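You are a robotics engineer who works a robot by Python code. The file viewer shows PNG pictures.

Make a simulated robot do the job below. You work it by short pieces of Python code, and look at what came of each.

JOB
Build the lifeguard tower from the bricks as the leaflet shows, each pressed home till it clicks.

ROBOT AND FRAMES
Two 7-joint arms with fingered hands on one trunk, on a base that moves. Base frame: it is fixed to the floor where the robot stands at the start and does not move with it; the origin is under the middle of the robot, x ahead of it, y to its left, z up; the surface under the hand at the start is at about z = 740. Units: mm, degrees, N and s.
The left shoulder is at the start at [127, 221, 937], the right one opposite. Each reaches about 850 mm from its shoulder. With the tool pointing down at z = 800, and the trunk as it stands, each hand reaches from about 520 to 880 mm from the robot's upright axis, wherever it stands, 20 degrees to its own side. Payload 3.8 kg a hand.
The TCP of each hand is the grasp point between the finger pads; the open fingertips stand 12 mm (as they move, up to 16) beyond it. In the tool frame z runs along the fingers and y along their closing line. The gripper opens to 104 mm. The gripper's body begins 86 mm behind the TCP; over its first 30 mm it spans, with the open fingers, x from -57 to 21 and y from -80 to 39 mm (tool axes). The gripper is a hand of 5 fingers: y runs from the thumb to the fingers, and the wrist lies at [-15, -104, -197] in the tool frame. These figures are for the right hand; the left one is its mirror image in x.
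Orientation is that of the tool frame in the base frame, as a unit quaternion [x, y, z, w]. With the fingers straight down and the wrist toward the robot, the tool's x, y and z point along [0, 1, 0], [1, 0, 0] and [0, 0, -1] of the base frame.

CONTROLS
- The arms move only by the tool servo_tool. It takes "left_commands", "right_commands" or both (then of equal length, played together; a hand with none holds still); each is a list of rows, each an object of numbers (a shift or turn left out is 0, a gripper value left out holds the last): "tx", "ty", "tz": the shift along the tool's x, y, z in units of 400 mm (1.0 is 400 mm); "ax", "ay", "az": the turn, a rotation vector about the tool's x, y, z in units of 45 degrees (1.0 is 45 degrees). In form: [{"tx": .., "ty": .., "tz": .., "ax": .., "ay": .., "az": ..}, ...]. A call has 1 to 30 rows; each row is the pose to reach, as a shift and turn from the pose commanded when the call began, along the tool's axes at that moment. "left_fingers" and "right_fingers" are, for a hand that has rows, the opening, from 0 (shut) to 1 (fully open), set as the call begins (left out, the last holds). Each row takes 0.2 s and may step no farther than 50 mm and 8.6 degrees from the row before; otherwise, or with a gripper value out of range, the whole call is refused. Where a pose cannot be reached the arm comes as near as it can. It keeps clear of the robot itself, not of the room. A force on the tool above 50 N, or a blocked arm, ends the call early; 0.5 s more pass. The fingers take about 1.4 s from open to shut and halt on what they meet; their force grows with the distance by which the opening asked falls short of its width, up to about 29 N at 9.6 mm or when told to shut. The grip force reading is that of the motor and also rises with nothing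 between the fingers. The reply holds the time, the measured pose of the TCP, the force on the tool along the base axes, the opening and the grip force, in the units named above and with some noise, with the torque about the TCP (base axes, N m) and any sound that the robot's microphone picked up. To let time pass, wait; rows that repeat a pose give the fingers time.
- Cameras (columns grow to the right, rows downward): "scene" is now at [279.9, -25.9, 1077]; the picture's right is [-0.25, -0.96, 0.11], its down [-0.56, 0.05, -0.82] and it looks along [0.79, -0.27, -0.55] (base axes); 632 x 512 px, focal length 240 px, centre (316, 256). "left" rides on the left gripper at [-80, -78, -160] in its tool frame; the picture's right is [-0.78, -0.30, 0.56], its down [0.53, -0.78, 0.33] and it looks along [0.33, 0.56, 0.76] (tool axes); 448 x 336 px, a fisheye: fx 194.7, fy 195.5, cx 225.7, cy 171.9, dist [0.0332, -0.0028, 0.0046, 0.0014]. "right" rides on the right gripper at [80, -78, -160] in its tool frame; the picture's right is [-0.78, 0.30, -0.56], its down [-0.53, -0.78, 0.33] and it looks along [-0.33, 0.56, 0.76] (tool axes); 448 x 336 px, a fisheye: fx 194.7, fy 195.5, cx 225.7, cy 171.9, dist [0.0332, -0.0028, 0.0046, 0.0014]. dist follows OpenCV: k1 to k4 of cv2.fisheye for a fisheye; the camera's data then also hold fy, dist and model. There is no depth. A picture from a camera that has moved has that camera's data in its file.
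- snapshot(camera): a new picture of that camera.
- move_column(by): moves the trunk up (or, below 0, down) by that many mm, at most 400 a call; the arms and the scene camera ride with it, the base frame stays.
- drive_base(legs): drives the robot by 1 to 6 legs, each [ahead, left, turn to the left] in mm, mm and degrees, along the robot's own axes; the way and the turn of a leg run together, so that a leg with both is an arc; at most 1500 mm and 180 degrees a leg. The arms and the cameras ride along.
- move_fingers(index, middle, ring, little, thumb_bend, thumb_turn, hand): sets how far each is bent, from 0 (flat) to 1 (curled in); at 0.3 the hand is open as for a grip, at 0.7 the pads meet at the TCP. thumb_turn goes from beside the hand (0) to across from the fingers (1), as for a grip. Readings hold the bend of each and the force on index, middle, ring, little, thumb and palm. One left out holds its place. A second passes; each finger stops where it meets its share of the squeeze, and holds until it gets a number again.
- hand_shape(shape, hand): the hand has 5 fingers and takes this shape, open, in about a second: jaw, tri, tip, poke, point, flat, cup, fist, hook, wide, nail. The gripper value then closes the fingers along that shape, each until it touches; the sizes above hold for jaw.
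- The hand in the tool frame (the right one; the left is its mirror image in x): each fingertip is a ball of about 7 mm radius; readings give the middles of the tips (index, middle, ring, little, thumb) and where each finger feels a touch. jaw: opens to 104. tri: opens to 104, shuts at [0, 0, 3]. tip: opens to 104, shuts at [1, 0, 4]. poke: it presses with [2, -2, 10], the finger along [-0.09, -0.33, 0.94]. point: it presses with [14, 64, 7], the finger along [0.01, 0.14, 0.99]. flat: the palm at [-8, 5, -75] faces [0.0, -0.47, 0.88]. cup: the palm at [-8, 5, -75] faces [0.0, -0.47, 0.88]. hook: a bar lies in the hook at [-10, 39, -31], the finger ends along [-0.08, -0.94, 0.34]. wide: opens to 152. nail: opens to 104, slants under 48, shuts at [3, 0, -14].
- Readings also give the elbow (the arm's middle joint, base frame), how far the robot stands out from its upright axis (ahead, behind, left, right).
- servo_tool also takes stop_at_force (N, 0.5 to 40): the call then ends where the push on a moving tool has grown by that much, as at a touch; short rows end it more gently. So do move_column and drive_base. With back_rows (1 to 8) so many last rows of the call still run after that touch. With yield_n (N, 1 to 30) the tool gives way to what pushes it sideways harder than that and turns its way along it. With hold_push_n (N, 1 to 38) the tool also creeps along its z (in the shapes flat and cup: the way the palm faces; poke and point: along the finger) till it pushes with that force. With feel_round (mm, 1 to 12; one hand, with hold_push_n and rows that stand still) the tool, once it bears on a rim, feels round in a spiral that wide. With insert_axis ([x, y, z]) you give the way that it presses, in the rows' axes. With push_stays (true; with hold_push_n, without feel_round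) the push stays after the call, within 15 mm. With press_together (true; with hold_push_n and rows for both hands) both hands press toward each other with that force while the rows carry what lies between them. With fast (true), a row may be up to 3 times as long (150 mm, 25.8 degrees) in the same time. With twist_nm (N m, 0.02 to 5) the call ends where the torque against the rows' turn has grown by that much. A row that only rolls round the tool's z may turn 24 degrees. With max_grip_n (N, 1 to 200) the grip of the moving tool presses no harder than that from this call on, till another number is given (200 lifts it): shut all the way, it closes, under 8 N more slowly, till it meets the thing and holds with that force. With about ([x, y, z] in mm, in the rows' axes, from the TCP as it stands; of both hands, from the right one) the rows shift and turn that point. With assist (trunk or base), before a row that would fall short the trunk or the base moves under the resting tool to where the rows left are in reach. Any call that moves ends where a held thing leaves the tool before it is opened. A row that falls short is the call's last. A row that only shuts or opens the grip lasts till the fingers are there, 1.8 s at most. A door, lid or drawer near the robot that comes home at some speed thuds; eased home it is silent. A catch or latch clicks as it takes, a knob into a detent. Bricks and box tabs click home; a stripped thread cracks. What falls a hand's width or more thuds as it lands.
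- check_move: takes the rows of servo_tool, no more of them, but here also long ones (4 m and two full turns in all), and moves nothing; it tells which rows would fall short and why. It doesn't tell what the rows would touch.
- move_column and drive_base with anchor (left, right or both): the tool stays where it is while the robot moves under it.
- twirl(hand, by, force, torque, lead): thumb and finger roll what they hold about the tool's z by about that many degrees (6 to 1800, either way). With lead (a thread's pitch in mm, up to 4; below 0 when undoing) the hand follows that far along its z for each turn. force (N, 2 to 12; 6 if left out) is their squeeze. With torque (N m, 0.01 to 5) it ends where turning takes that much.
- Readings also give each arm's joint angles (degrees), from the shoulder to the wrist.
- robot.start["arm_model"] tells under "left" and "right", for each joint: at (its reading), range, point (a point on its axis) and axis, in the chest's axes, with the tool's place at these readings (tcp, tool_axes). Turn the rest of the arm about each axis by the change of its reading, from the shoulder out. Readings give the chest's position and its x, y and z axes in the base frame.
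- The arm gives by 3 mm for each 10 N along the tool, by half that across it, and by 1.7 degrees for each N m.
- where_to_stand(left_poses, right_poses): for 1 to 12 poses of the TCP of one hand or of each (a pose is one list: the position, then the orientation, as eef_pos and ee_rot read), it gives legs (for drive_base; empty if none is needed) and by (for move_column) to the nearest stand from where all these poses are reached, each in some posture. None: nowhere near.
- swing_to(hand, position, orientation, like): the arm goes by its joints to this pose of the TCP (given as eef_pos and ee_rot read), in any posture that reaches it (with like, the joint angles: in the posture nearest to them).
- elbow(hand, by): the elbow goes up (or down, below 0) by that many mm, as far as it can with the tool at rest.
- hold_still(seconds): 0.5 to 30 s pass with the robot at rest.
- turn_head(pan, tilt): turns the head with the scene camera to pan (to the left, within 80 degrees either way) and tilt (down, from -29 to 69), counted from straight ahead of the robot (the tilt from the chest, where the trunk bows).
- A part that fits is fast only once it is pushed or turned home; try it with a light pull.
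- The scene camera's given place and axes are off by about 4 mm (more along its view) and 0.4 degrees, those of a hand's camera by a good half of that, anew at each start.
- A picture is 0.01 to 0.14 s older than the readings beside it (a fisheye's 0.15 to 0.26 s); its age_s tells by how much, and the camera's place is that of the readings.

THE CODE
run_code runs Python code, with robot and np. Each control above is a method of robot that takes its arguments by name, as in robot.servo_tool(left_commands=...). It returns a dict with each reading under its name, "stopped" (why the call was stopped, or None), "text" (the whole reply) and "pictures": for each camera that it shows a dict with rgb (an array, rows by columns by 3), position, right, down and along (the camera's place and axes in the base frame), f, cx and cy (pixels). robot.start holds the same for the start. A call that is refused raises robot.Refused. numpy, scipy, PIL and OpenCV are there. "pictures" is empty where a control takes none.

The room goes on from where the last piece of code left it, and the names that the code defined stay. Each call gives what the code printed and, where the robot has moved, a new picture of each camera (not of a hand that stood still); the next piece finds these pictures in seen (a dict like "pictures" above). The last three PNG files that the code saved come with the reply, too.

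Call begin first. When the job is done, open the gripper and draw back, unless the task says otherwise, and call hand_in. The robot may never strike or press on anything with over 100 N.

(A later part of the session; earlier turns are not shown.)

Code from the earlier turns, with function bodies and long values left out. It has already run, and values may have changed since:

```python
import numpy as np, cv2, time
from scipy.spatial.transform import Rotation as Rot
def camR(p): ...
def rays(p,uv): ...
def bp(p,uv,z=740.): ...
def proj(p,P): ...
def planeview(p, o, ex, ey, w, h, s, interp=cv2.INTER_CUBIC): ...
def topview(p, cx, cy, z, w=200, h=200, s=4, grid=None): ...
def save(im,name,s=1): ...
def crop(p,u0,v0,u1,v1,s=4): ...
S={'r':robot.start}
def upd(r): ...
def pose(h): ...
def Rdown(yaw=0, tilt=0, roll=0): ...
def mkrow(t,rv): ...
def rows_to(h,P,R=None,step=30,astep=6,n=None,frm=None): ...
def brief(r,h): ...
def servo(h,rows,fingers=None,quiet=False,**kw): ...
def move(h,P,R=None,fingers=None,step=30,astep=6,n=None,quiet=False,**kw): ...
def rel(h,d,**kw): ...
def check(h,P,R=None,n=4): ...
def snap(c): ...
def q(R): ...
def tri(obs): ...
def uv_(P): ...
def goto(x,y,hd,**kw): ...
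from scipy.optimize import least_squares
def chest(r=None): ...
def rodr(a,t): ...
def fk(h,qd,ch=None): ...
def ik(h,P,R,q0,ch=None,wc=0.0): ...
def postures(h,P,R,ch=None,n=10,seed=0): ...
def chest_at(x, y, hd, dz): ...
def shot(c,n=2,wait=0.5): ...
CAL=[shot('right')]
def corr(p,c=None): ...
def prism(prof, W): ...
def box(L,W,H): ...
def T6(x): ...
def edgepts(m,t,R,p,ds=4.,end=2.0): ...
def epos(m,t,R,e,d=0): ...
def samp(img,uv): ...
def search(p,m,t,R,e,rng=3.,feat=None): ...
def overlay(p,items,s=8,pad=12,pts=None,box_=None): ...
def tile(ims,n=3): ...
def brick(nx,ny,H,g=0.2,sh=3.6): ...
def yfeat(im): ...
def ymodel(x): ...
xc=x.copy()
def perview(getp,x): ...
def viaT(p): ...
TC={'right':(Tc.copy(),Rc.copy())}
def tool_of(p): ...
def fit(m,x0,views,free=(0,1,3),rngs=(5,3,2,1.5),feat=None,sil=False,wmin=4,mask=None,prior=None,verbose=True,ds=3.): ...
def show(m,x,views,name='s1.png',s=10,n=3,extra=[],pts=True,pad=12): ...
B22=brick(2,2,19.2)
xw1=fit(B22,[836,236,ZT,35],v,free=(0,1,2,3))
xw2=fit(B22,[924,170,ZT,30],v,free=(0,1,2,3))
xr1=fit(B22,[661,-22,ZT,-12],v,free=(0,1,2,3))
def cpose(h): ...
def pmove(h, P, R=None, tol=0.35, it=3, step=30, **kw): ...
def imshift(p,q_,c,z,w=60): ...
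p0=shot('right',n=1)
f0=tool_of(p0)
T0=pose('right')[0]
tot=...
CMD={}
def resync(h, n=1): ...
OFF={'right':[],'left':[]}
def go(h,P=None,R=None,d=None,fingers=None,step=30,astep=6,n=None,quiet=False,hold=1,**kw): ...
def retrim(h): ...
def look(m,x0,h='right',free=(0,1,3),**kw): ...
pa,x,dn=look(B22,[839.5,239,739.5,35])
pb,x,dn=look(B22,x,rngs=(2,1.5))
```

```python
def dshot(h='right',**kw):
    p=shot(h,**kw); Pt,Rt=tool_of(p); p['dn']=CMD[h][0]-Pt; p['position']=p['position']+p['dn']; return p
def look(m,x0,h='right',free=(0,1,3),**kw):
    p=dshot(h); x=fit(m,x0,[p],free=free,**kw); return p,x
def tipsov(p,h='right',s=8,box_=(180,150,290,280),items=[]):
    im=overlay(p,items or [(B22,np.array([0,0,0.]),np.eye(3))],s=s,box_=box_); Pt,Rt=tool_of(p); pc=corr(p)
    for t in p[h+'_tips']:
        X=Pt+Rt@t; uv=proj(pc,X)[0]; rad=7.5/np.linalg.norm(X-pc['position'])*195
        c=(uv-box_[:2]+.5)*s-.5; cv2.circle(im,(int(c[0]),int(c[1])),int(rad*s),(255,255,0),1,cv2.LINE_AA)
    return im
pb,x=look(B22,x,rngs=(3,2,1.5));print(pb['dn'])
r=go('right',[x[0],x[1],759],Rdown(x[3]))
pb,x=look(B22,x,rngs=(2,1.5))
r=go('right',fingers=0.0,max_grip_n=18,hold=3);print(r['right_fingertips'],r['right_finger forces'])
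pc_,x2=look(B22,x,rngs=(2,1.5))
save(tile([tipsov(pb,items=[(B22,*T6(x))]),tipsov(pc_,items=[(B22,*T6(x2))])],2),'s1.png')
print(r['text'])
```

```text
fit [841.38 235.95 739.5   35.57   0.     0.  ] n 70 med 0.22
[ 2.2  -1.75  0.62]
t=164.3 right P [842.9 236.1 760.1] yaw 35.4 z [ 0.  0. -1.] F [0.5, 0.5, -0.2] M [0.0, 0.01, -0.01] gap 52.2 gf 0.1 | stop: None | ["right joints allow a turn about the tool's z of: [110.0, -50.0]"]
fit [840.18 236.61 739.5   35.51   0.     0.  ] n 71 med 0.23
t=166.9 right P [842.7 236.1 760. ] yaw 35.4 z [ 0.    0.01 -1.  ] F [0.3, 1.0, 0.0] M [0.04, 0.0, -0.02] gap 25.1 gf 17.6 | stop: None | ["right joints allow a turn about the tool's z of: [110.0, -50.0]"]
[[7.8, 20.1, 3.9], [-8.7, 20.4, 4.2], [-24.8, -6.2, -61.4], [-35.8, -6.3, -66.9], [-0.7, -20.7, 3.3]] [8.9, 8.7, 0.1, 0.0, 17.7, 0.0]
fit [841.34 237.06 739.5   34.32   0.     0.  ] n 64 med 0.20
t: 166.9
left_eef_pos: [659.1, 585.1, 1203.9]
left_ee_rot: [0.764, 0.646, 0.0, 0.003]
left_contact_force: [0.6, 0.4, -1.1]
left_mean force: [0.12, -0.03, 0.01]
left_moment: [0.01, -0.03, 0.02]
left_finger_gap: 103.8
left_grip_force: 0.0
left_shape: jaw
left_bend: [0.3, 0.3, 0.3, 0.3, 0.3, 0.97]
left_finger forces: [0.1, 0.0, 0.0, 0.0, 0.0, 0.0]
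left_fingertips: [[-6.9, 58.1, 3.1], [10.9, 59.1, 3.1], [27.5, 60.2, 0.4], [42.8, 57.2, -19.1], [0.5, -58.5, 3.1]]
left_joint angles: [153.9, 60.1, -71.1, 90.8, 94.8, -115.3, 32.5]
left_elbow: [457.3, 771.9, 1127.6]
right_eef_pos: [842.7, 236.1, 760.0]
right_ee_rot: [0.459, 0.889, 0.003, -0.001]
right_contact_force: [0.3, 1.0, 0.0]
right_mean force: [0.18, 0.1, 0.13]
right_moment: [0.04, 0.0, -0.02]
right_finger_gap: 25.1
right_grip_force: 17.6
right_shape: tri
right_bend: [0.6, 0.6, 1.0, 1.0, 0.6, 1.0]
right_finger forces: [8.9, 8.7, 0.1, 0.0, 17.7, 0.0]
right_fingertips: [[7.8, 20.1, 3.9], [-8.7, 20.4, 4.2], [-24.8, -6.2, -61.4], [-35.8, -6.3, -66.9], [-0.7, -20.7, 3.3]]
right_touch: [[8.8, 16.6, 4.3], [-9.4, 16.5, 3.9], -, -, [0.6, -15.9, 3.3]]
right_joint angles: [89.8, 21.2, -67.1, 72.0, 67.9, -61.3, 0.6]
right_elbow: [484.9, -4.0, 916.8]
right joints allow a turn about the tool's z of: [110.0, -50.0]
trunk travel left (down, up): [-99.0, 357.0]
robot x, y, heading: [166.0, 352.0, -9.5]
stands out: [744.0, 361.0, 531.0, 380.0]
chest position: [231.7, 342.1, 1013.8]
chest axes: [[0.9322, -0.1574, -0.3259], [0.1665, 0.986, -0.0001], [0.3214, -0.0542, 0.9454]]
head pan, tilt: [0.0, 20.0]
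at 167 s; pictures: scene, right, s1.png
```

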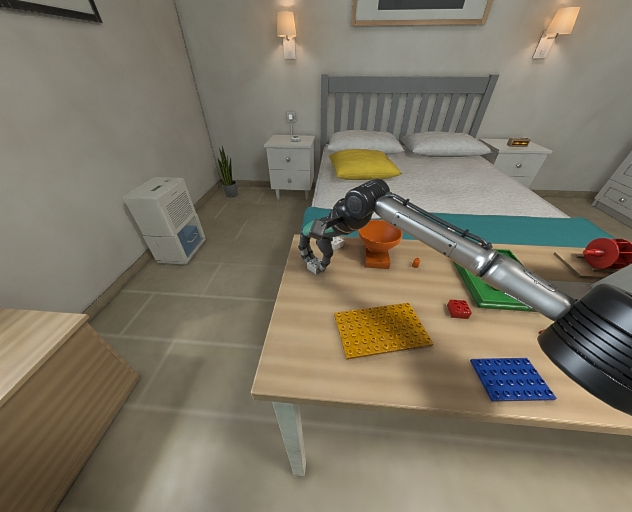

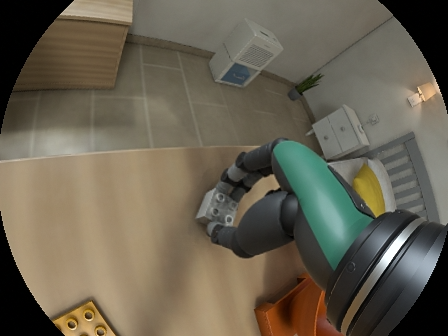

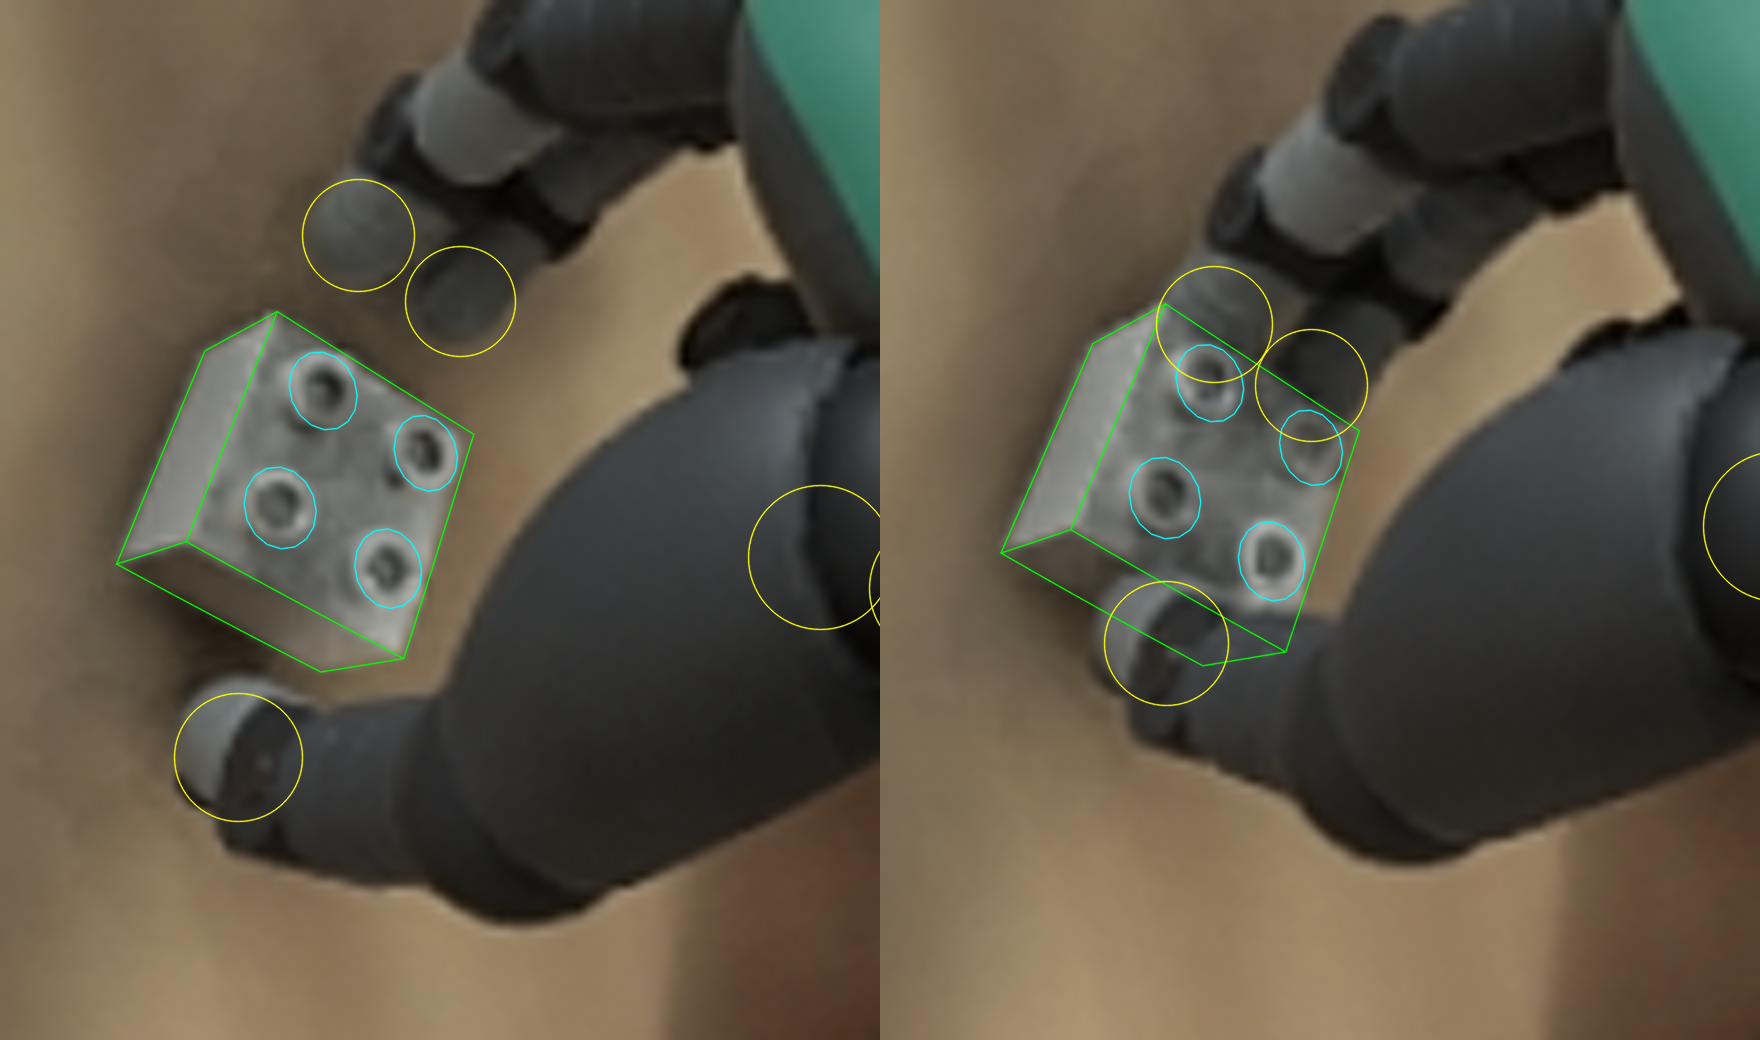

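```python
def intool(p,x):
    Pt,Rt=tool_of(p); t,R=T6(x); return Rt.T@(t-Pt),Rt.T@R
def fromtool(p,ih):
    Pt,Rt=tool_of(p); R=Rt@ih[1]; e=Rot.from_matrix(R).as_euler('ZXY',degrees=True); return np.r_[Pt+Rt@ih[0],e]
def thumbmask(p,X,Xm=None,h='right'):
    uv=proj(p,X); Pt,Rt=tool_of(p if not p.get('corrected') else p['raw']); tp=p[h+'_tips']
    c=proj(p,Pt+Rt@tp[4])[0]; d=uv-c
    bad=(np.hypot(d[:,0],d[:,1])<12)|((d[:,0]>0)&(d[:,1]>-7.5)&(d[:,1]<22))
    # ball of the thumb
    bad|=(np.hypot((uv[:,0]-275)/40,(uv[:,1]-228)/38)<1.06)
    return ~bad
_corr0=corr
def corr(p,c=None):
    if p.get('corrected'): return p
    o=_corr0(p,c); o['raw']=p; return o
x2=fit(B22,x2,[pc_],mask=thumbmask,rngs=(2,1.5)); IH=intool(pc_,x2);print(IH)
r=go('right',d=[0,0,25],step=10)
r=go('right',[760,200,860],Rdown(10))
def drive(x,y,hd):
    r=goto(x,y,hd)
    for h in ['right','left']: resync(h)
    return r
r=drive(80,320,-5)
r=go('right',[652,194,810],Rdown(0))
r=go('right',[652,194,790],Rdown(0));print(retrim('right'),r['right_joint angles'],r['right_elbow'])
YP=ymodel(xc); xY=np.r_[xc[:4],0,0]
p=dshot(); xb=fit(B22,fromtool(p,IH),[p],mask=thumbmask,rngs=(2,1.5));print(intool(p,xb));show(B22,xb,[p],n=1,pad=20,name='s1.png')
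save(overlay(p,[(YP,*T6(xY))],s=6),'s2.png')
```

```text
fit [841.48 237.07 739.5   34.49   0.     0.  ] n 46 med 0.15
(array([ 0.74,  0.65, 19.51]), array([[-0.02,  1.  ,  0.01],
       [ 1.  ,  0.02,  0.  ],
       [ 0.  ,  0.01, -1.  ]]))
t=168.3 right P [840.7 234.2 783.5] yaw 35.4 z [ 0.    0.01 -1.  ] F [-0.1, 1.2, -0.3] M [-0.04, 0.02, 0.02] gap 25.7 gf 17.6 | stop: None | ["right joints allow a turn about the tool's z of: [110.0, -50.0]"]
t=169.9 right P [759.8 199.2 860.7] yaw 10.1 z [ 0.  0. -1.] F [-0.7, 0.6, -0.7] M [-0.02, 0.02, 0.0] gap 25.7 gf 18.1 | stop: None | ["right joints allow a turn about the tool's z of: [140.0, -120.0]"]
drive None [83.3, 318.1, -4.9] []
t=173.1 right P [652.  193.8 807.3] yaw 0.0 z [-0.  0. -1.] F [-0.3, -0.1, -0.6] M [0.02, 0.02, 0.02] gap 24.4 gf 18.3 | stop: None | ["right joints allow a turn about the tool's z of: [130.0, -200.0]"]
t=173.6 right P [653.3 193.1 789. ] yaw 0.2 z [-0.  0. -1.] F [-0.4, -0.2, -1.0] M [0.01, 0.02, 0.0] gap 24.4 gf 18.3 | stop: None | ["right joints allow a turn about the tool's z of: [130.0, -200.0]"]
[ 0.32 -0.27 -0.93] [87.2, 40.6, -68.4, 113.2, 44.8, -84.6, 61.0] [376.2, -98.1, 919.5]
fit [651.57 195.34 769.57   0.54  -0.12   0.22] n 46 med 0.18
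(array([ 1.55, -0.75, 19.51]), array([[ 0.01,  1.  ,  0.01],
       [ 1.  , -0.01,  0.  ],
       [ 0.  ,  0.01, -1.  ]]))
at 174 s; pictures: scene, right, left, s1.png, s2.png
```

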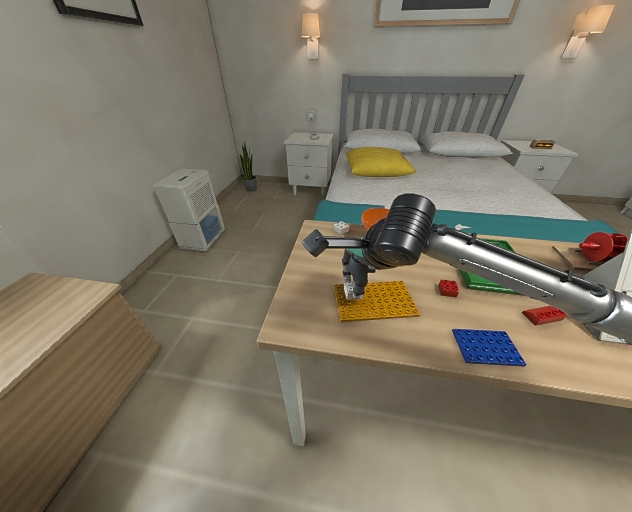

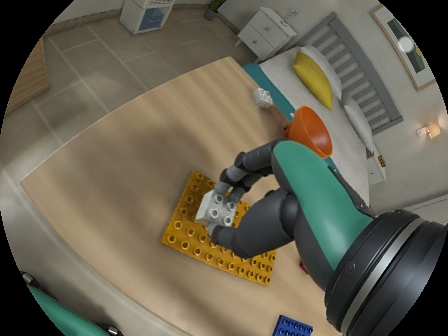

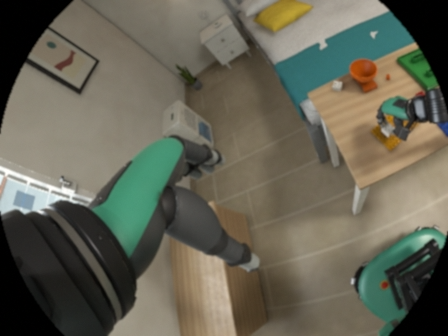

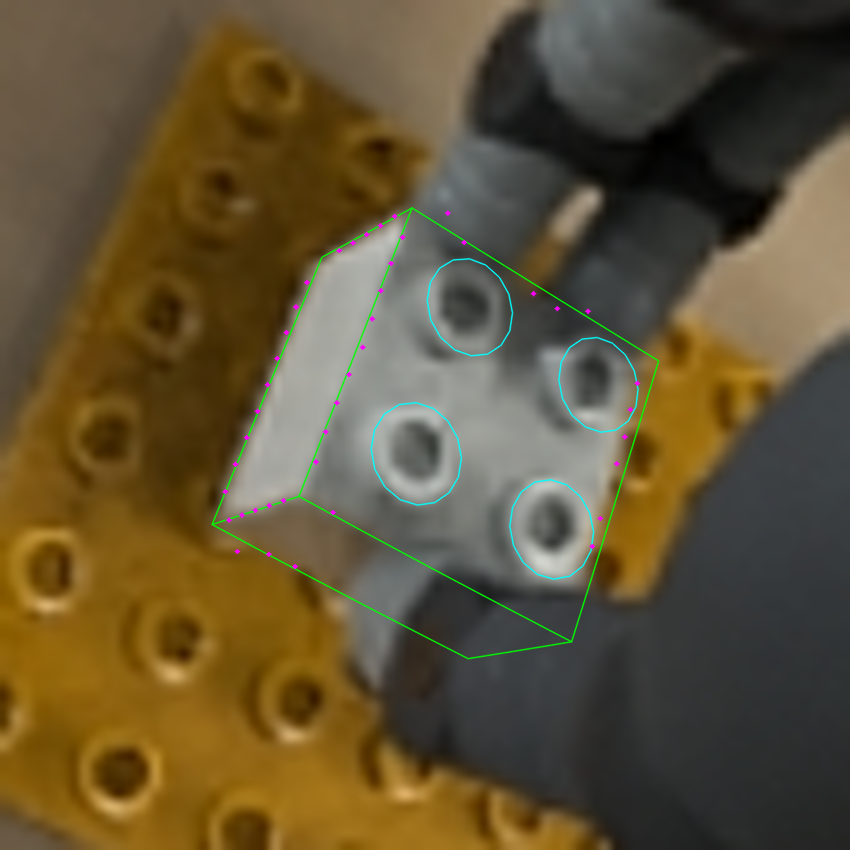

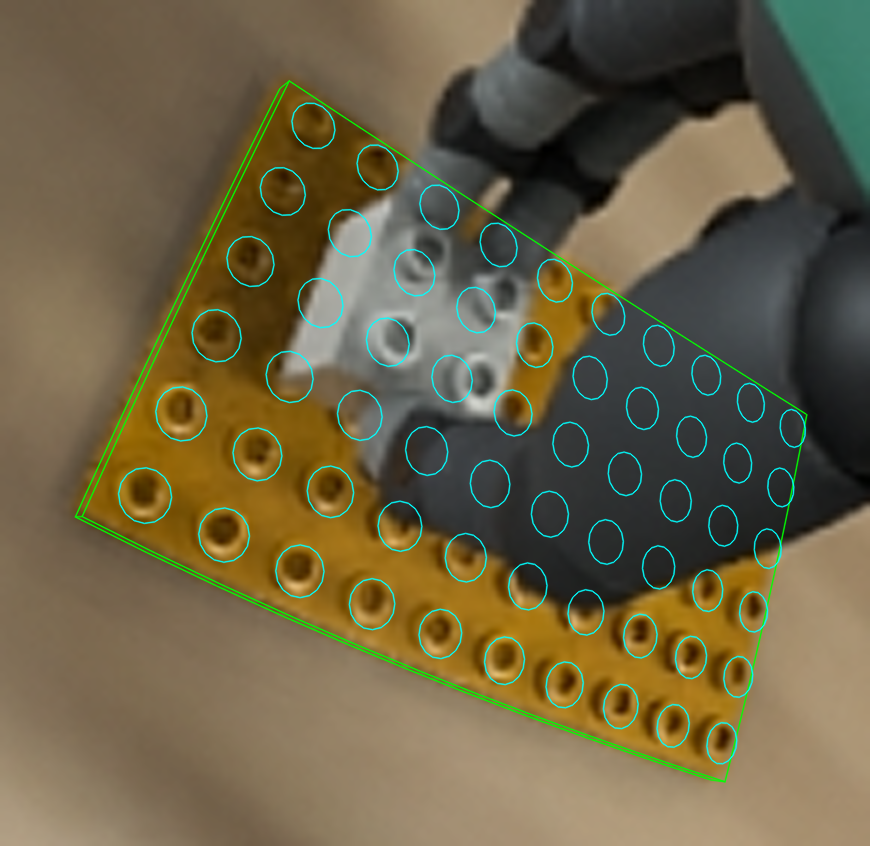

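```python
t,R=T6(xY)
def studpatch(p,C,w=16,s=10): return planeview(p,np.array(C)+[w/2,w/2,0],[0,-1,0],[-1,0,0],w,w,s).astype(float)
groups={}
for i in (0,1,4,5,7,8,9):
    pc=corr(CAL[i]); xx=fit(YP,xY,[CAL[i]],free=(0,1,2,3),feat=yfeat,sil=True,rngs=(2,1.5),wmin=10,verbose=False,mask=lambda p,X,Xm:thumbmask(p,X)); t,R=T6(xx)
    for c in YP['studs']:
        C=t+R@(np.array(c)+[0,0,0.6]); d=C-pc['position']; a=np.degrees(np.arctan2(np.hypot(d[0],d[1]),-d[2])); az=np.degrees(np.arctan2(d[1],d[0]))
        im=studpatch(pc,C)
        if (im[...,0]-im[...,2]).min()<15: continue
        M=cv2.getRotationMatrix2D((80,80),-az,1); im=cv2.warpAffine(im,M,(160,160),borderMode=cv2.BORDER_REPLICATE)
        groups.setdefault(int(a//10),[]).append(im/im.mean()*90)
print({k:len(v) for k,v in groups.items()})
ims=[]
for k in sorted(groups):
    im=np.clip(np.mean(groups[k],0),0,255).astype(np.uint8); g=im[...,0].astype(int)
    print(k,'along',g[::5,80].tolist());print('  across',g[80,::5].tolist())
    im=cv2.resize(im,None,fx=2,fy=2); cv2.circle(im,(160,160),94,(0,255,255),1);cv2.circle(im,(160,160),56,(0,255,255),1);ims.append(im)
save(tile(ims,5),'s1.png')
```

```text
{2: 139, 3: 26, 1: 191, 0: 60}
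0 along [148, 148, 149, 149, 149, 150, 157, 166, 171, 164, 145, 122, 106, 97, 93, 90, 88, 88, 91, 96, 105, 123, 146, 164, 166, 155, 142, 136, 138, 139, 139, 139]
  across [144, 144, 143, 142, 141, 144, 152, 165, 173, 167, 148, 126, 109, 99, 94, 90, 88, 88, 90, 95, 107, 128, 152, 169, 171, 161, 150, 144, 143, 143, 144, 145]
1 along [147, 147, 148, 149, 150, 153, 160, 167, 169, 159, 138, 116, 104, 102, 103, 103, 102, 100, 99, 101, 111, 129, 152, 166, 164, 149, 134, 129, 133, 139, 143, 145]
  across [149, 148, 147, 146, 146, 147, 154, 165, 171, 166, 149, 129, 115, 109, 106, 104, 102, 101, 102, 104, 113, 130, 152, 169, 170, 161, 151, 147, 146, 147, 147, 148]
2 along [151, 152, 153, 153, 154, 156, 160, 164, 161, 149, 130, 111, 100, 100, 107, 115, 120, 120, 119, 120, 126, 138, 153, 161, 157, 142, 125, 116, 118, 126, 135, 142]
  across [149, 149, 149, 149, 149, 152, 159, 169, 174, 170, 155, 137, 124, 119, 119, 120, 120, 119, 117, 118, 124, 137, 153, 164, 165, 159, 152, 148, 147, 146, 146, 145]
3 along [156, 156, 156, 157, 159, 161, 162, 160, 154, 142, 126, 110, 98, 95, 99, 107, 115, 121, 125, 129, 135, 144, 152, 155, 150, 137, 122, 111, 108, 111, 118, 125]
  across [146, 147, 147, 148, 149, 152, 157, 162, 166, 162, 150, 133, 120, 113, 114, 116, 115, 113, 112, 113, 121, 134, 148, 157, 158, 154, 149, 145, 143, 142, 141, 142]
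at 174 s; pictures: s1.png
```

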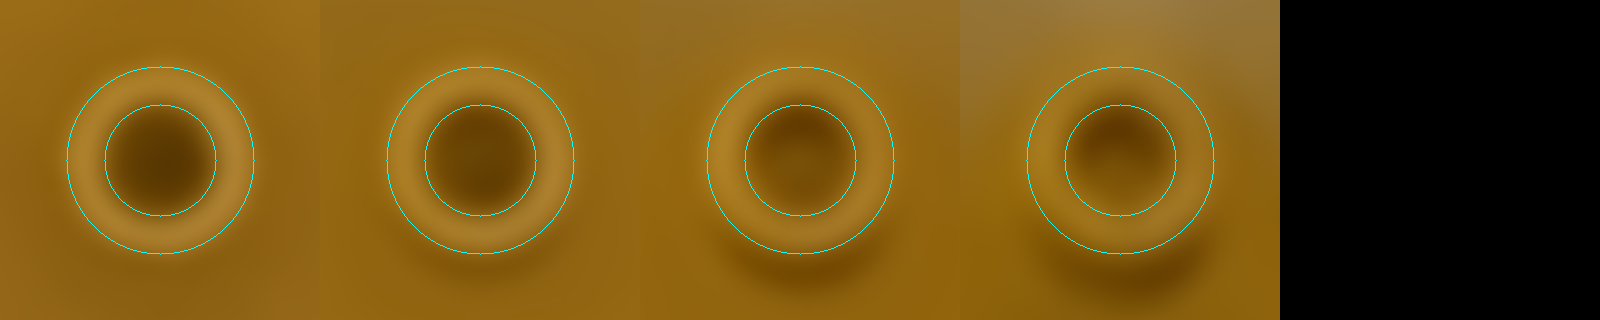

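```python
SH=4.2
TPL={k:np.mean(groups[k],0)[...,:2].sum(2).astype(np.float32) for k in groups}
TPL={k:(v+v[:,::-1][:, np.r_[0,0:159]])/2 for k,v in TPL.items()}
def brick(nx,ny,H,g=0.4,sh=SH):
    m=box(nx*16-g,ny*16-g,H); m['studs']=[((i-(nx-1)/2)*16,(j-(ny-1)/2)*16,H+sh) for i in range(nx) for j in range(ny)]; return m
B22=brick(2,2,19.2)
_yy,_xx=np.mgrid[-30:31,-30:31]; _mk=(np.hypot(_xx,_yy)<=28).astype(np.float32)
def studobs(p,m,t,R,rng=2.5,mask=None,thr=0.6):
    out=[]; gray=dict(p); gray['rgb']=p['rgb'].astype(np.float32).sum(2)
    Cs=np.array(m['studs'],float).reshape(-1,3)
    if len(Cs)==0: return np.zeros((0,3)),np.zeros((0,2)),np.zeros(0)
    W=Cs@R.T+t; ok=np.ones(len(W),bool)
    if mask is not None:
        for o in ([3,0,0],[-3,0,0],[0,3,0],[0,-3,0]): ok&=mask(p,W+o,Cs)
    for c,C in zip(Cs[ok],W[ok]):
        d=C-p['position']; dz=-(d@R[:,2]); dh=d+dz*R[:,2]; a=np.degrees(np.arctan2(np.linalg.norm(dh),dz))
        if a>58: continue
        f=dh/max(np.linalg.norm(dh),1e-6); lf=np.cross(R[:,2],f); n=int(rng*5)+1; hw=(30+n)/5
        im=planeview(gray,C+hw*f+hw*lf,-lf,-f,2*hw+.21,2*hw+.21,5)
        tp=TPL[min(int(a//10),3)][20:141:2,20:141:2]
        sc=cv2.matchTemplate(im,tp,cv2.TM_CCOEFF_NORMED,mask=_mk); sc=np.nan_to_num(sc)
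        j,i=np.unravel_index(sc.argmax(),sc.shape)
        if sc[j,i]<thr or min(i,j)<1 or i>sc.shape[1]-2 or j>sc.shape[0]-2: continue
        di=.5*(sc[j,i-1]-sc[j,i+1])/(sc[j,i-1]-2*sc[j,i]+sc[j,i+1]); dj=.5*(sc[j-1,i]-sc[j+1,i])/(sc[j-1,i]-2*sc[j,i]+sc[j+1,i])
        X=C-lf*(i+di-n)/5-f*(j+dj-n)/5; out.append(np.r_[c,proj(p,X)[0],sc[j,i]])
    out=np.array(out).reshape(-1,6); return out[:,:3],out[:,3:5],out[:,5]
def fit(m,x0,views,free=(0,1,3),rngs=(4,2.5,1.5),feat=None,sil=False,wmin=4,mask=None,prior=None,verbose=True,ds=3.,ws=1.5,we=1.,thr=0.6):
    x=np.array(list(x0)+[0]*(6-len(x0)),float); free=list(free); vs=[corr(p) for p in views]; x00=x.copy()
    for rng in rngs:
        t,R=T6(x);Dd=[];Ds=[]
        for p in vs:
            if ws: Ds.append((p,)+studobs(p,m,t,R,max(rng,2),mask,thr))
            e=edgepts(m,t,R,p,ds)
            if sil: e=e[e[:,3]==1]
            if mask is not None: e=e[mask(p,epos(m,t,R,e),epos(m,np.zeros(3),np.eye(3),e))]
            if len(e)==0 or not we: Dd.append((p,e[:0],np.zeros((0,2)),np.zeros((0,2)),np.zeros(0)));continue
            uv,nr,w,pr=search(p,m,t,R,e,rng,feat); ok=w>wmin
            Dd.append((p,e[ok],uv[ok],nr[ok],we*np.sqrt(np.minimum(w[ok],25)/25)))
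        def f(y):
            xx=x.copy();xx[free]=y;t,R=T6(xx)
            o=[((proj(p,epos(m,t,R,e))-uv)*nr).sum(1)*w for p,e,uv,nr,w in Dd if len(e)]
            for p,c,uv,sc in Ds:
                if len(c): o+=[(proj(p,c@R.T+t)-uv).ravel()]*int(round(ws*2))
            o.append((y-x00[free])*(0.02 if prior is None else np.array(prior)[free]))
            return np.concatenate(o)
        s=least_squares(f,x[free],loss='cauchy',f_scale=max(.3,rng/5));x[free]=s.x
    if verbose: print('fit',x,'edges',sum(len(d[1]) for d in Dd),'studs',sum(len(d[1]) for d in Ds),'med %.2f'%np.median(np.abs(s.fun)))
    fit.D=[(d[0],d[1],np.vstack([d[2]]+([Ds[i][2]] if ws else []))) for i,d in enumerate(Dd)]
    return x
YP=brick(10,6,6.0); xY=np.array([652.1,146.0,739.4,-90,0,0])
for i in (0,1,5,7):
    fit(YP,xY,[CAL[i]],free=(0,1,2,3),feat=yfeat,sil=True,wmin=10,ws=0,rngs=(2,1.5),mask=thumbmask); fit(YP,xY,[CAL[i]],free=(0,1,2,3),we=0,rngs=(2,1.5),mask=thumbmask)
print('brick, open / closed / over plate')
for pp in (pb,pc_,p):
    for kw in (dict(we=0),dict(ws=0),{}):
        xb=fit(B22,fromtool(pp,IH),[pp],mask=thumbmask,rngs=(2,1.5),verbose=False,**kw); ih=intool(pp,xb);print(kw,ih[0],np.degrees(np.arctan2(ih[1][0,0],ih[1][1,0])).round(2),len(fit.D[0][2]))
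show(B22,xb,[p],n=1,pad=20,name='s1.png')
xy=fit(YP,xY,[p],free=(0,1,2,3),we=0,rngs=(3,2,1.5),mask=thumbmask,thr=.7);show(YP,xy,[p],n=1,s=6,name='s2.png')
```

```text
fit [652.44 145.99 738.8  -89.99   0.     0.  ] edges 164 studs 0 med 0.09
fit [652.33 145.84 738.88 -89.93   0.     0.  ] edges 0 studs 59 med 0.07
fit [651.92 146.35 739.33 -90.05   0.     0.  ] edges 162 studs 0 med 0.10
fit [651.89 146.31 739.63 -89.93   0.     0.  ] edges 0 studs 60 med 0.06
fit [652.09 145.21 738.97 -89.93   0.     0.  ] edges 162 studs 0 med 0.10
fit [651.9  145.45 739.61 -90.     0.     0.  ] edges 0 studs 60 med 0.07
fit [651.77 145.85 738.15 -89.78   0.     0.  ] edges 164 studs 0 med 0.13
fit [651.42 146.14 738.43 -89.87   0.     0.  ] edges 0 studs 60 med 0.09
brick, open / closed / over plate
{'we': 0} [ 1.89 -1.18 19.51] -0.77 4
{'ws': 0} [ 1.2  -0.75 19.5 ] 0.11 65
{} [ 1.33 -0.86 19.5 ] 0.08 70
{'we': 0} [ 1.33  0.53 19.51] -2.98 2
{'ws': 0} [ 0.82  0.63 19.51] -0.8 43
{} [ 0.95  0.51 19.51] -1.03 46
{'we': 0} [ 0.74  0.65 19.51] -0.91 0
{'ws': 0} [ 1.7  -0.81 19.51] 0.44 45
{} [ 1.74 -0.79 19.51] 0.45 46
fit [652.74 147.2  739.23 -89.9    0.     0.  ] edges 0 studs 17 med 0.07
at 174 s; pictures: s1.png, s2.png
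```

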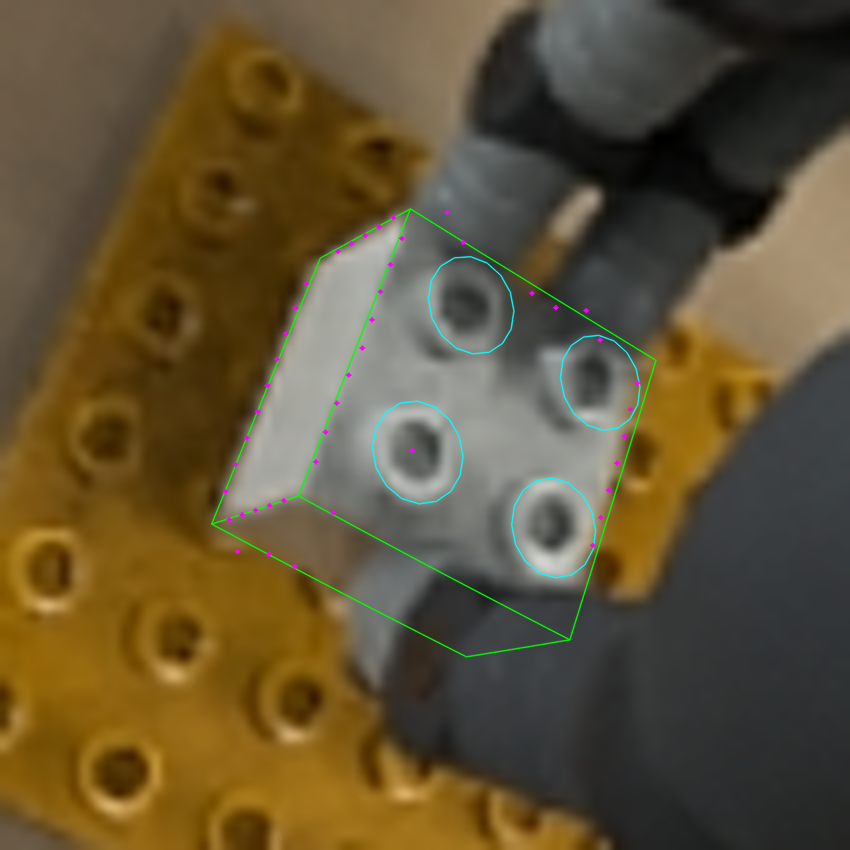

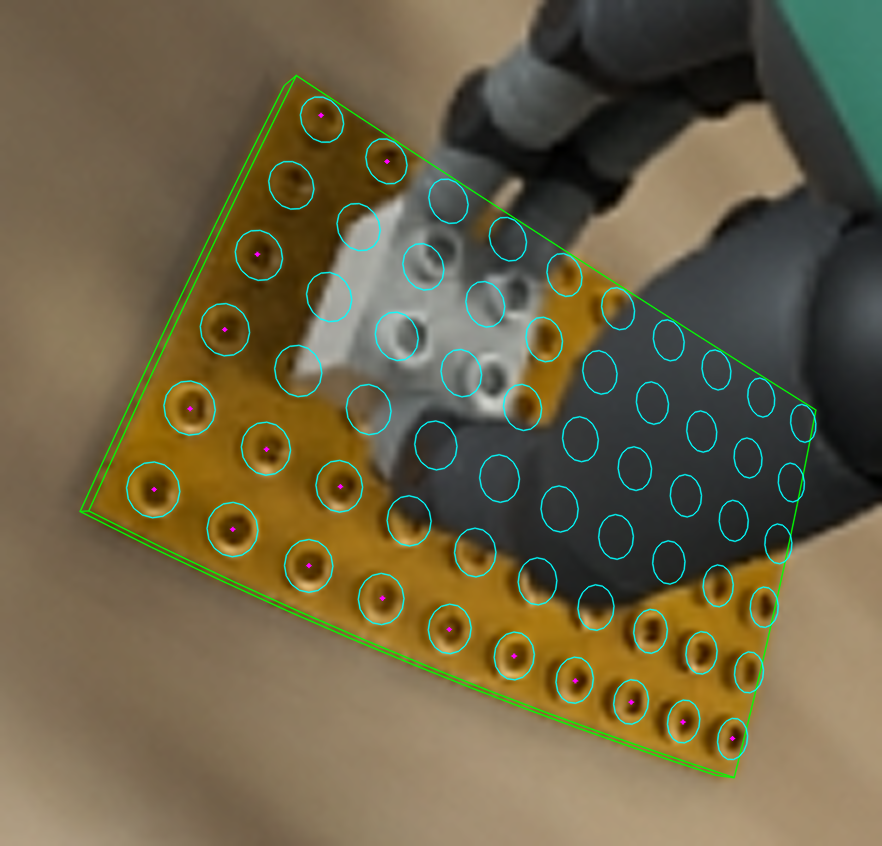

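```python
def register(p,x0=None,xref=None,mask=thumbmask,verbose=False):
    xref=xY if xref is None else xref
    xx=fit(YP,xref if x0 is None else x0,[p],free=(0,1,2,3),we=0,rngs=(3,2),mask=mask,thr=.7,verbose=verbose)
    o=dict(p);o['position']=p['position']-(xx[:3]-xref[:3]);return o
RC=[register(p) for p in CAL]
for nm,x0,idx in [('w1',xw1,(0,1,2,3,4,7,8,9)),('w2',xw2,(0,1,2,3,7,8,9)),('r1',xr1,(2,6,8))]:
    v=[RC[i] for i in idx]
    a=fit(B22,x0,v,free=(0,1,2,3),we=0,thr=.45,rngs=(3,2),mask=thumbmask)
    for H in (17.5,18.3,19.2,20):
        a=fit(brick(2,2,H),x0,v,free=(0,1,2,3),ws=0,mask=thumbmask,sil=True,rngs=(2.5,1.5))
BP=brick(6,4,6.0)
v=[RC[i] for i in (0,3,8,9)]
xB=fit(BP,[530,-25,739.4,-97],v,free=(0,1,2,3),thr=.5,rngs=(6,4,2,1.5),mask=thumbmask);show(BP,xB,v,s=6,n=2)
```

```text
fit [840.06 237.9  738.93  35.23   0.     0.  ] edges 0 studs 31 med 0.14
fit [839.16 237.83 741.66  34.48   0.     0.  ] edges 350 studs 0 med 0.20
fit [839.59 238.   740.96  34.67   0.     0.  ] edges 351 studs 0 med 0.18
fit [840.14 238.2  740.05  34.68   0.     0.  ] edges 367 studs 0 med 0.18
fit [840.58 238.38 739.31  34.78   0.     0.  ] edges 367 studs 0 med 0.22
fit [926.28 171.63 738.29  30.46   0.     0.  ] edges 0 studs 13 med 0.11
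fit [922.74 171.77 743.49  30.29   0.     0.  ] edges 295 studs 0 med 0.25
fit [923.79 171.81 742.33  30.62   0.     0.  ] edges 295 studs 0 med 0.21
fit [925.12 171.88 740.96  30.45   0.     0.  ] edges 309 studs 0 med 0.20
fit [926.16 171.94 739.85  30.21   0.     0.  ] edges 312 studs 0 med 0.22
fit [666.15 -23.1  736.58 -15.35   0.     0.  ] edges 0 studs 4 med 0.07
fit [664.69 -20.66 740.3  -15.29   0.     0.  ] edges 65 studs 0 med 0.11
fit [664.9  -21.03 739.45 -15.4    0.     0.  ] edges 65 studs 0 med 0.08
fit [665.06 -21.62 738.34 -15.51   0.     0.  ] edges 68 studs 0 med 0.14
fit [665.12 -22.23 737.25 -15.46   0.     0.  ] edges 68 studs 0 med 0.17
code29:24: RuntimeWarning: overflow encountered in scalar multiply
  di=.5*(sc[j,i-1]-sc[j,i+1])/(sc[j,i-1]-2*sc[j,i]+sc[j,i+1]); dj=.5*(sc[j-1,i]-sc[j+1,i])/(sc[j-1,i]-2*sc[j,i]+sc[j+1,i])
fit [530.55 -24.02 737.77 -98.23   0.     0.  ] edges 319 studs 74 med 0.18
at 174 s; pictures: s1.png
```

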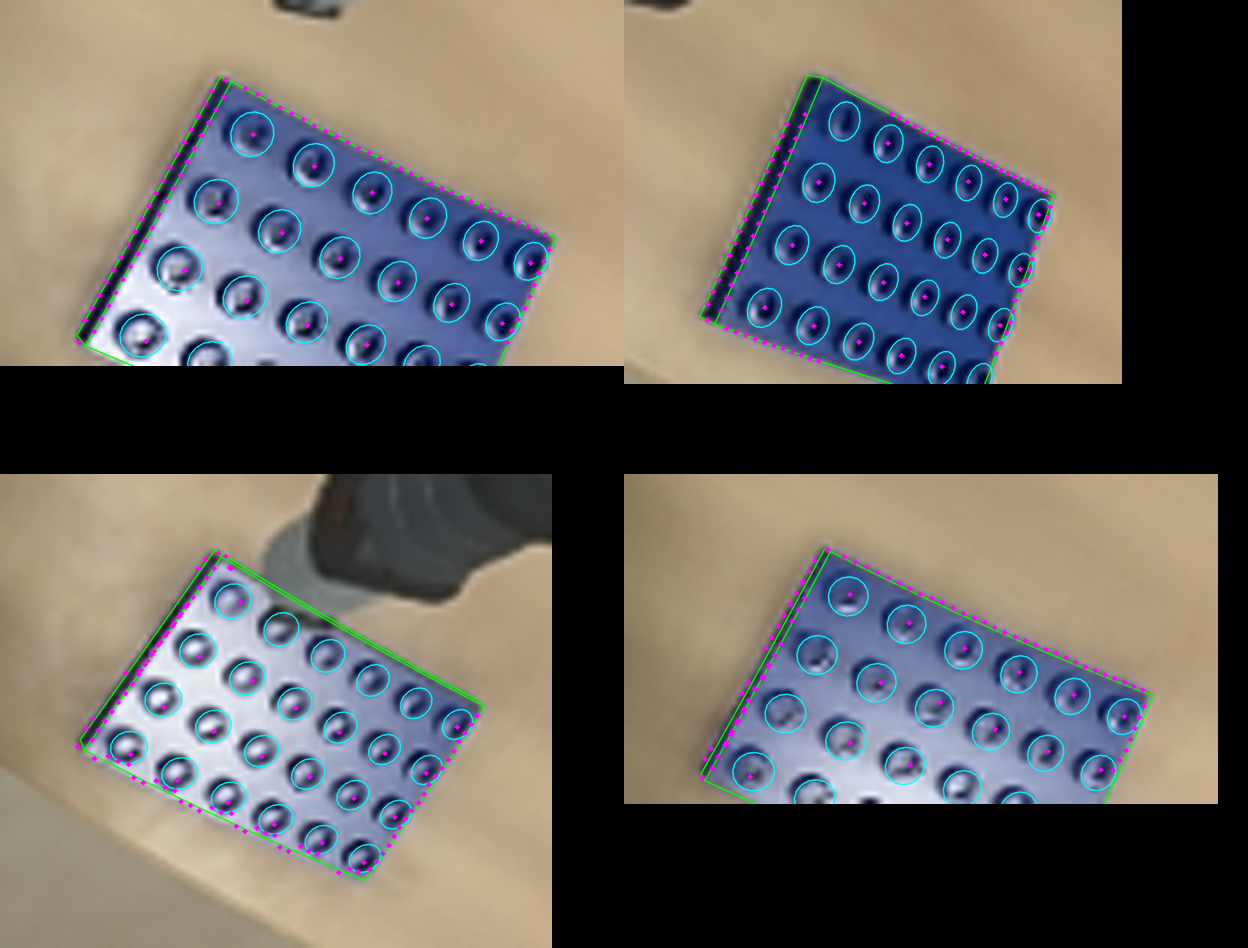

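```python
import warnings; warnings.filterwarnings('ignore')
SH=3.8; ZT=739.4
def brick(nx,ny,H,g=0.4):
    m=box(nx*16-g,ny*16-g,H); m['studs']=[((i-(nx-1)/2)*16,(j-(ny-1)/2)*16,H+SH) for i in range(nx) for j in range(ny)]; return m
B22=brick(2,2,19.2);YP=brick(10,6,6.4);BP=brick(6,4,6.4);WP=brick(4,4,6.4)
def slot(xy,c,r,z):
    # pose of a part whose middle is at column c, row r, its foot z above the table
    t,R=T6(xy); return np.r_[t+R@[(c-4.5)*16,(r-2.5)*16,z],xy[3]]
def wrap(a,per): return (a+per/2)%per-per/2
def measure(m,c,r,z,per=90,name='s1.png',freeb=(0,1,3),bmask=thumbmask,ymask=thumbmask,built=[],**kw):
    global xYc,IH
    p=dshot()
    xYc=fit(YP,xYc,[p],free=(0,1,2,3),we=0,rngs=(3,2,1.5),mask=ymask,thr=.7); imY=overlay(p,[(YP,*T6(xYc))],s=5,pts=fit.D[0][2])
    tg=slot(xYc,c,r,z); x0=fromtool(p,IH)
    for lab,k in (('studs',dict(we=0)),('edges',dict(ws=0)),('both',dict(ws=2.5))):
        xb=fit(m,x0,[p],free=freeb,mask=bmask,rngs=(2.5,2,1.5),verbose=False,thr=.45,**k,**kw)
        print('  ',lab,len(fit.D[0][2]),'target-held',np.r_[tg[:3]-xb[:3],wrap(tg[3]-xb[3],per)],'tilt',xb[4:],'in hand',intool(p,xb)[0])
    IH=intool(p,xb)
    save(tile([overlay(p,[(m,*T6(xb))],s=int(min(10,700/(np.ptp(m['V'],axis=0).max()*1.3+30))),pad=15,pts=fit.D[0][2]),imY],2),name)
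    return p,xb,np.r_[tg[:3]-xb[:3],wrap(tg[3]-xb[3],per)]
def shift(xb,d,dz=0,**kw):
    P,R=CMD['right']; Rz=Rot.from_euler('z',d[3],degrees=True).as_matrix()
    return go('right',xb[:3]+Rz@(P-xb[:3])+[d[0],d[1],dz],Rz@R,**kw)
xYc=np.array([652.7,147.2,739.2,-89.9,0,0]);IH=intool(p,fit(B22,fromtool(p,IH),[p],mask=thumbmask,thr=.45))
r=go('right',[652.5,195,775])
p,xb,d=measure(B22,1.5,2.5,6.4)
```

```text
fit [651.15 195.7  769.57   0.56  -0.12   0.22] edges 43 studs 3 med 0.28
t=174.9 right P [651.7 193.8 774.3] yaw 0.2 z [-0.  0. -1.] F [-0.8, -0.1, 0.5] M [-0.03, 0.02, -0.02] gap 24.3 gf 17.8 | stop: None | ["right joints allow a turn about the tool's z of: [130.0, -210.0]"]
fit [653.22 146.77 738.53 -89.97   0.     0.  ] edges 0 studs 11 med 0.05
   studs 3 target-held [  2.63  -3.63 -10.57   4.14] tilt [-0.1   0.23] in hand [ 3.33 -1.93 19.52]
   edges 44 target-held [  1.81  -2.58 -10.57   3.03] tilt [-0.1   0.23] in hand [ 2.28 -1.12 19.51]
   both 47 target-held [  2.42  -2.93 -10.57   3.46] tilt [-0.1   0.23] in hand [ 2.63 -1.72 19.51]
at 175 s; pictures: scene, right, s1.png
```

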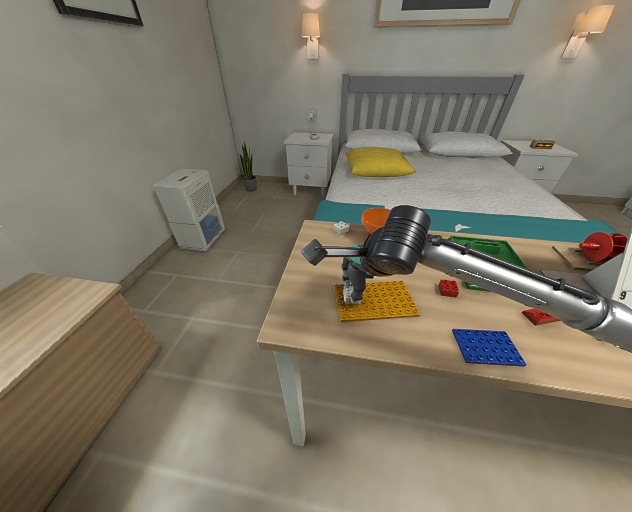

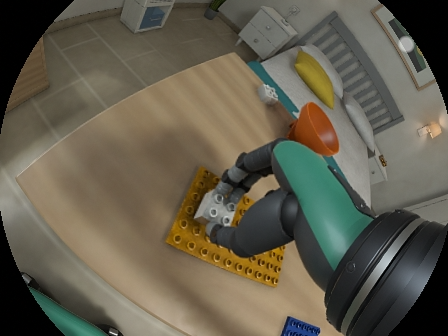

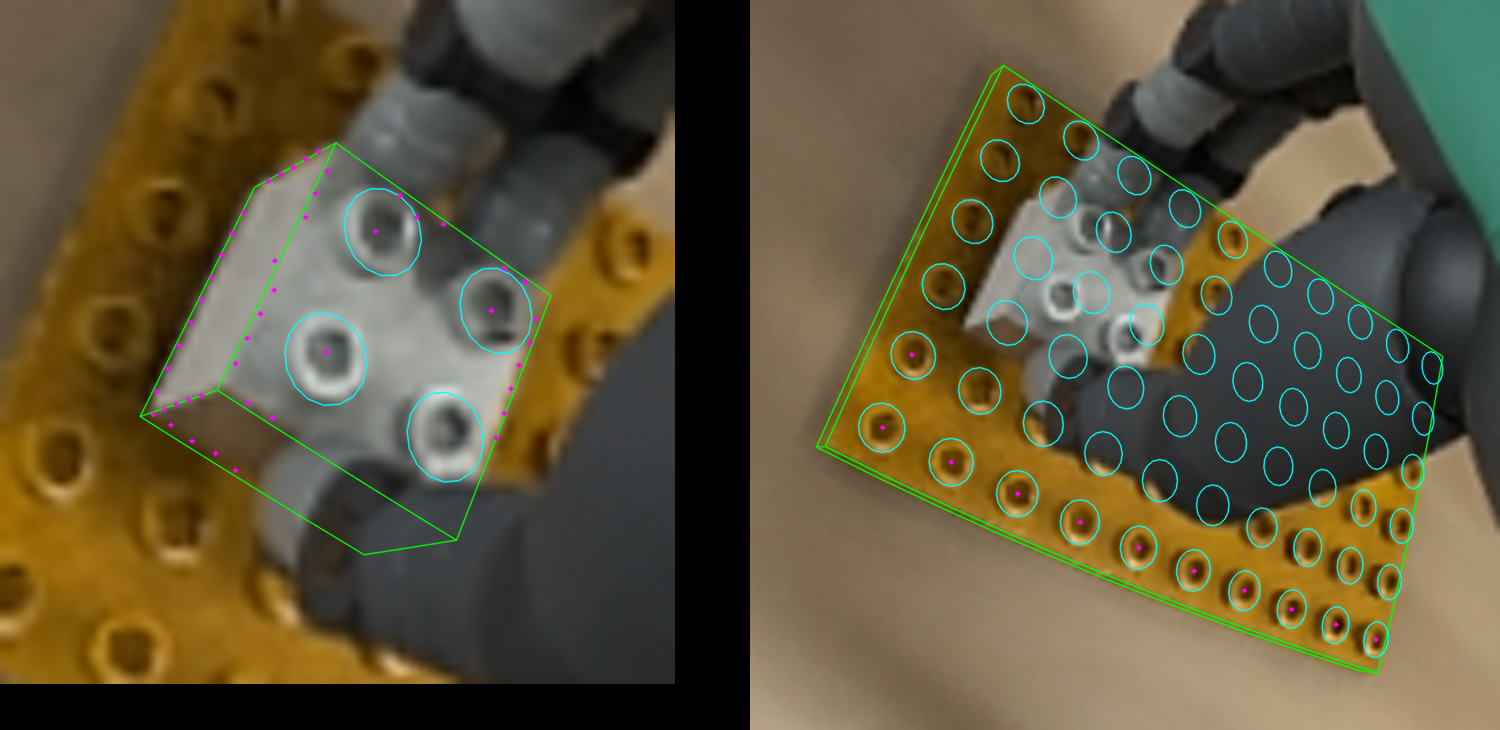

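```python
def fing(h='right'):
    r=S['r']; print('gap',r[h+'_finger_gap'],'gf',r[h+'_grip_force'],'tips',[r[h+'_fingertips'][i] for i in (0,1,4)],'ff',r[h+'_finger forces'],'touch',r.get(h+'_touch'))
fing()
p2=dshot();fing()
ims=[]
for pp in (pc_,p,p2):
    xb=fit(B22,fromtool(pp,IH),[pp],free=range(6),mask=thumbmask,rngs=(3,2,1.5),thr=.45,ws=1.5); print(intool(pp,xb)[0])
    ims.append(overlay(pp,[(B22,*T6(xb))],s=9,box_=(185,175,255,245),pts=fit.D[0][2]))
ims+=[crop(pp,185,175,255,245,9) for pp in (pc_,p,p2)]
save(tile(ims,3),'s1.png')
```

```text
gap 24.1 gf 18.4 tips [[8.0, 19.4, 4.1], [-9.1, 19.0, 4.5], [1.0, -21.4, 2.6]] ff [8.7, 8.3, 0.0, 0.0, 16.9, 0.0] touch [[8.0, 14.7, 4.2], [-8.3, 15.0, 4.4], None, None, [0.6, -17.1, 3.1]]
gap 23.3 gf 18.0 tips [[7.6, 19.3, 3.7], [-7.9, 18.0, 4.6], [-0.7, -21.5, 2.2]] ff [8.4, 8.8, 0.0, 0.0, 17.1, 0.1] touch [[8.9, 14.7, 4.8], [-7.5, 14.7, 3.4], None, None, [-0.6, -17.5, 2.9]]
fit [843.23 237.21 735.94  35.35   1.08   0.11] edges 47 studs 4 med 0.16
[-0.18  2.14 23.07]
fit [652.64 196.   751.38  -3.07  -0.02   0.9 ] edges 45 studs 3 med 0.15
[ 0.91  0.14 23.62]
fit [651.67 195.41 751.74  -0.21  -0.8    2.4 ] edges 49 studs 3 med 0.13
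[ 0.32 -0.83 23.26]
at 176 s; pictures: scene, s1.png
```

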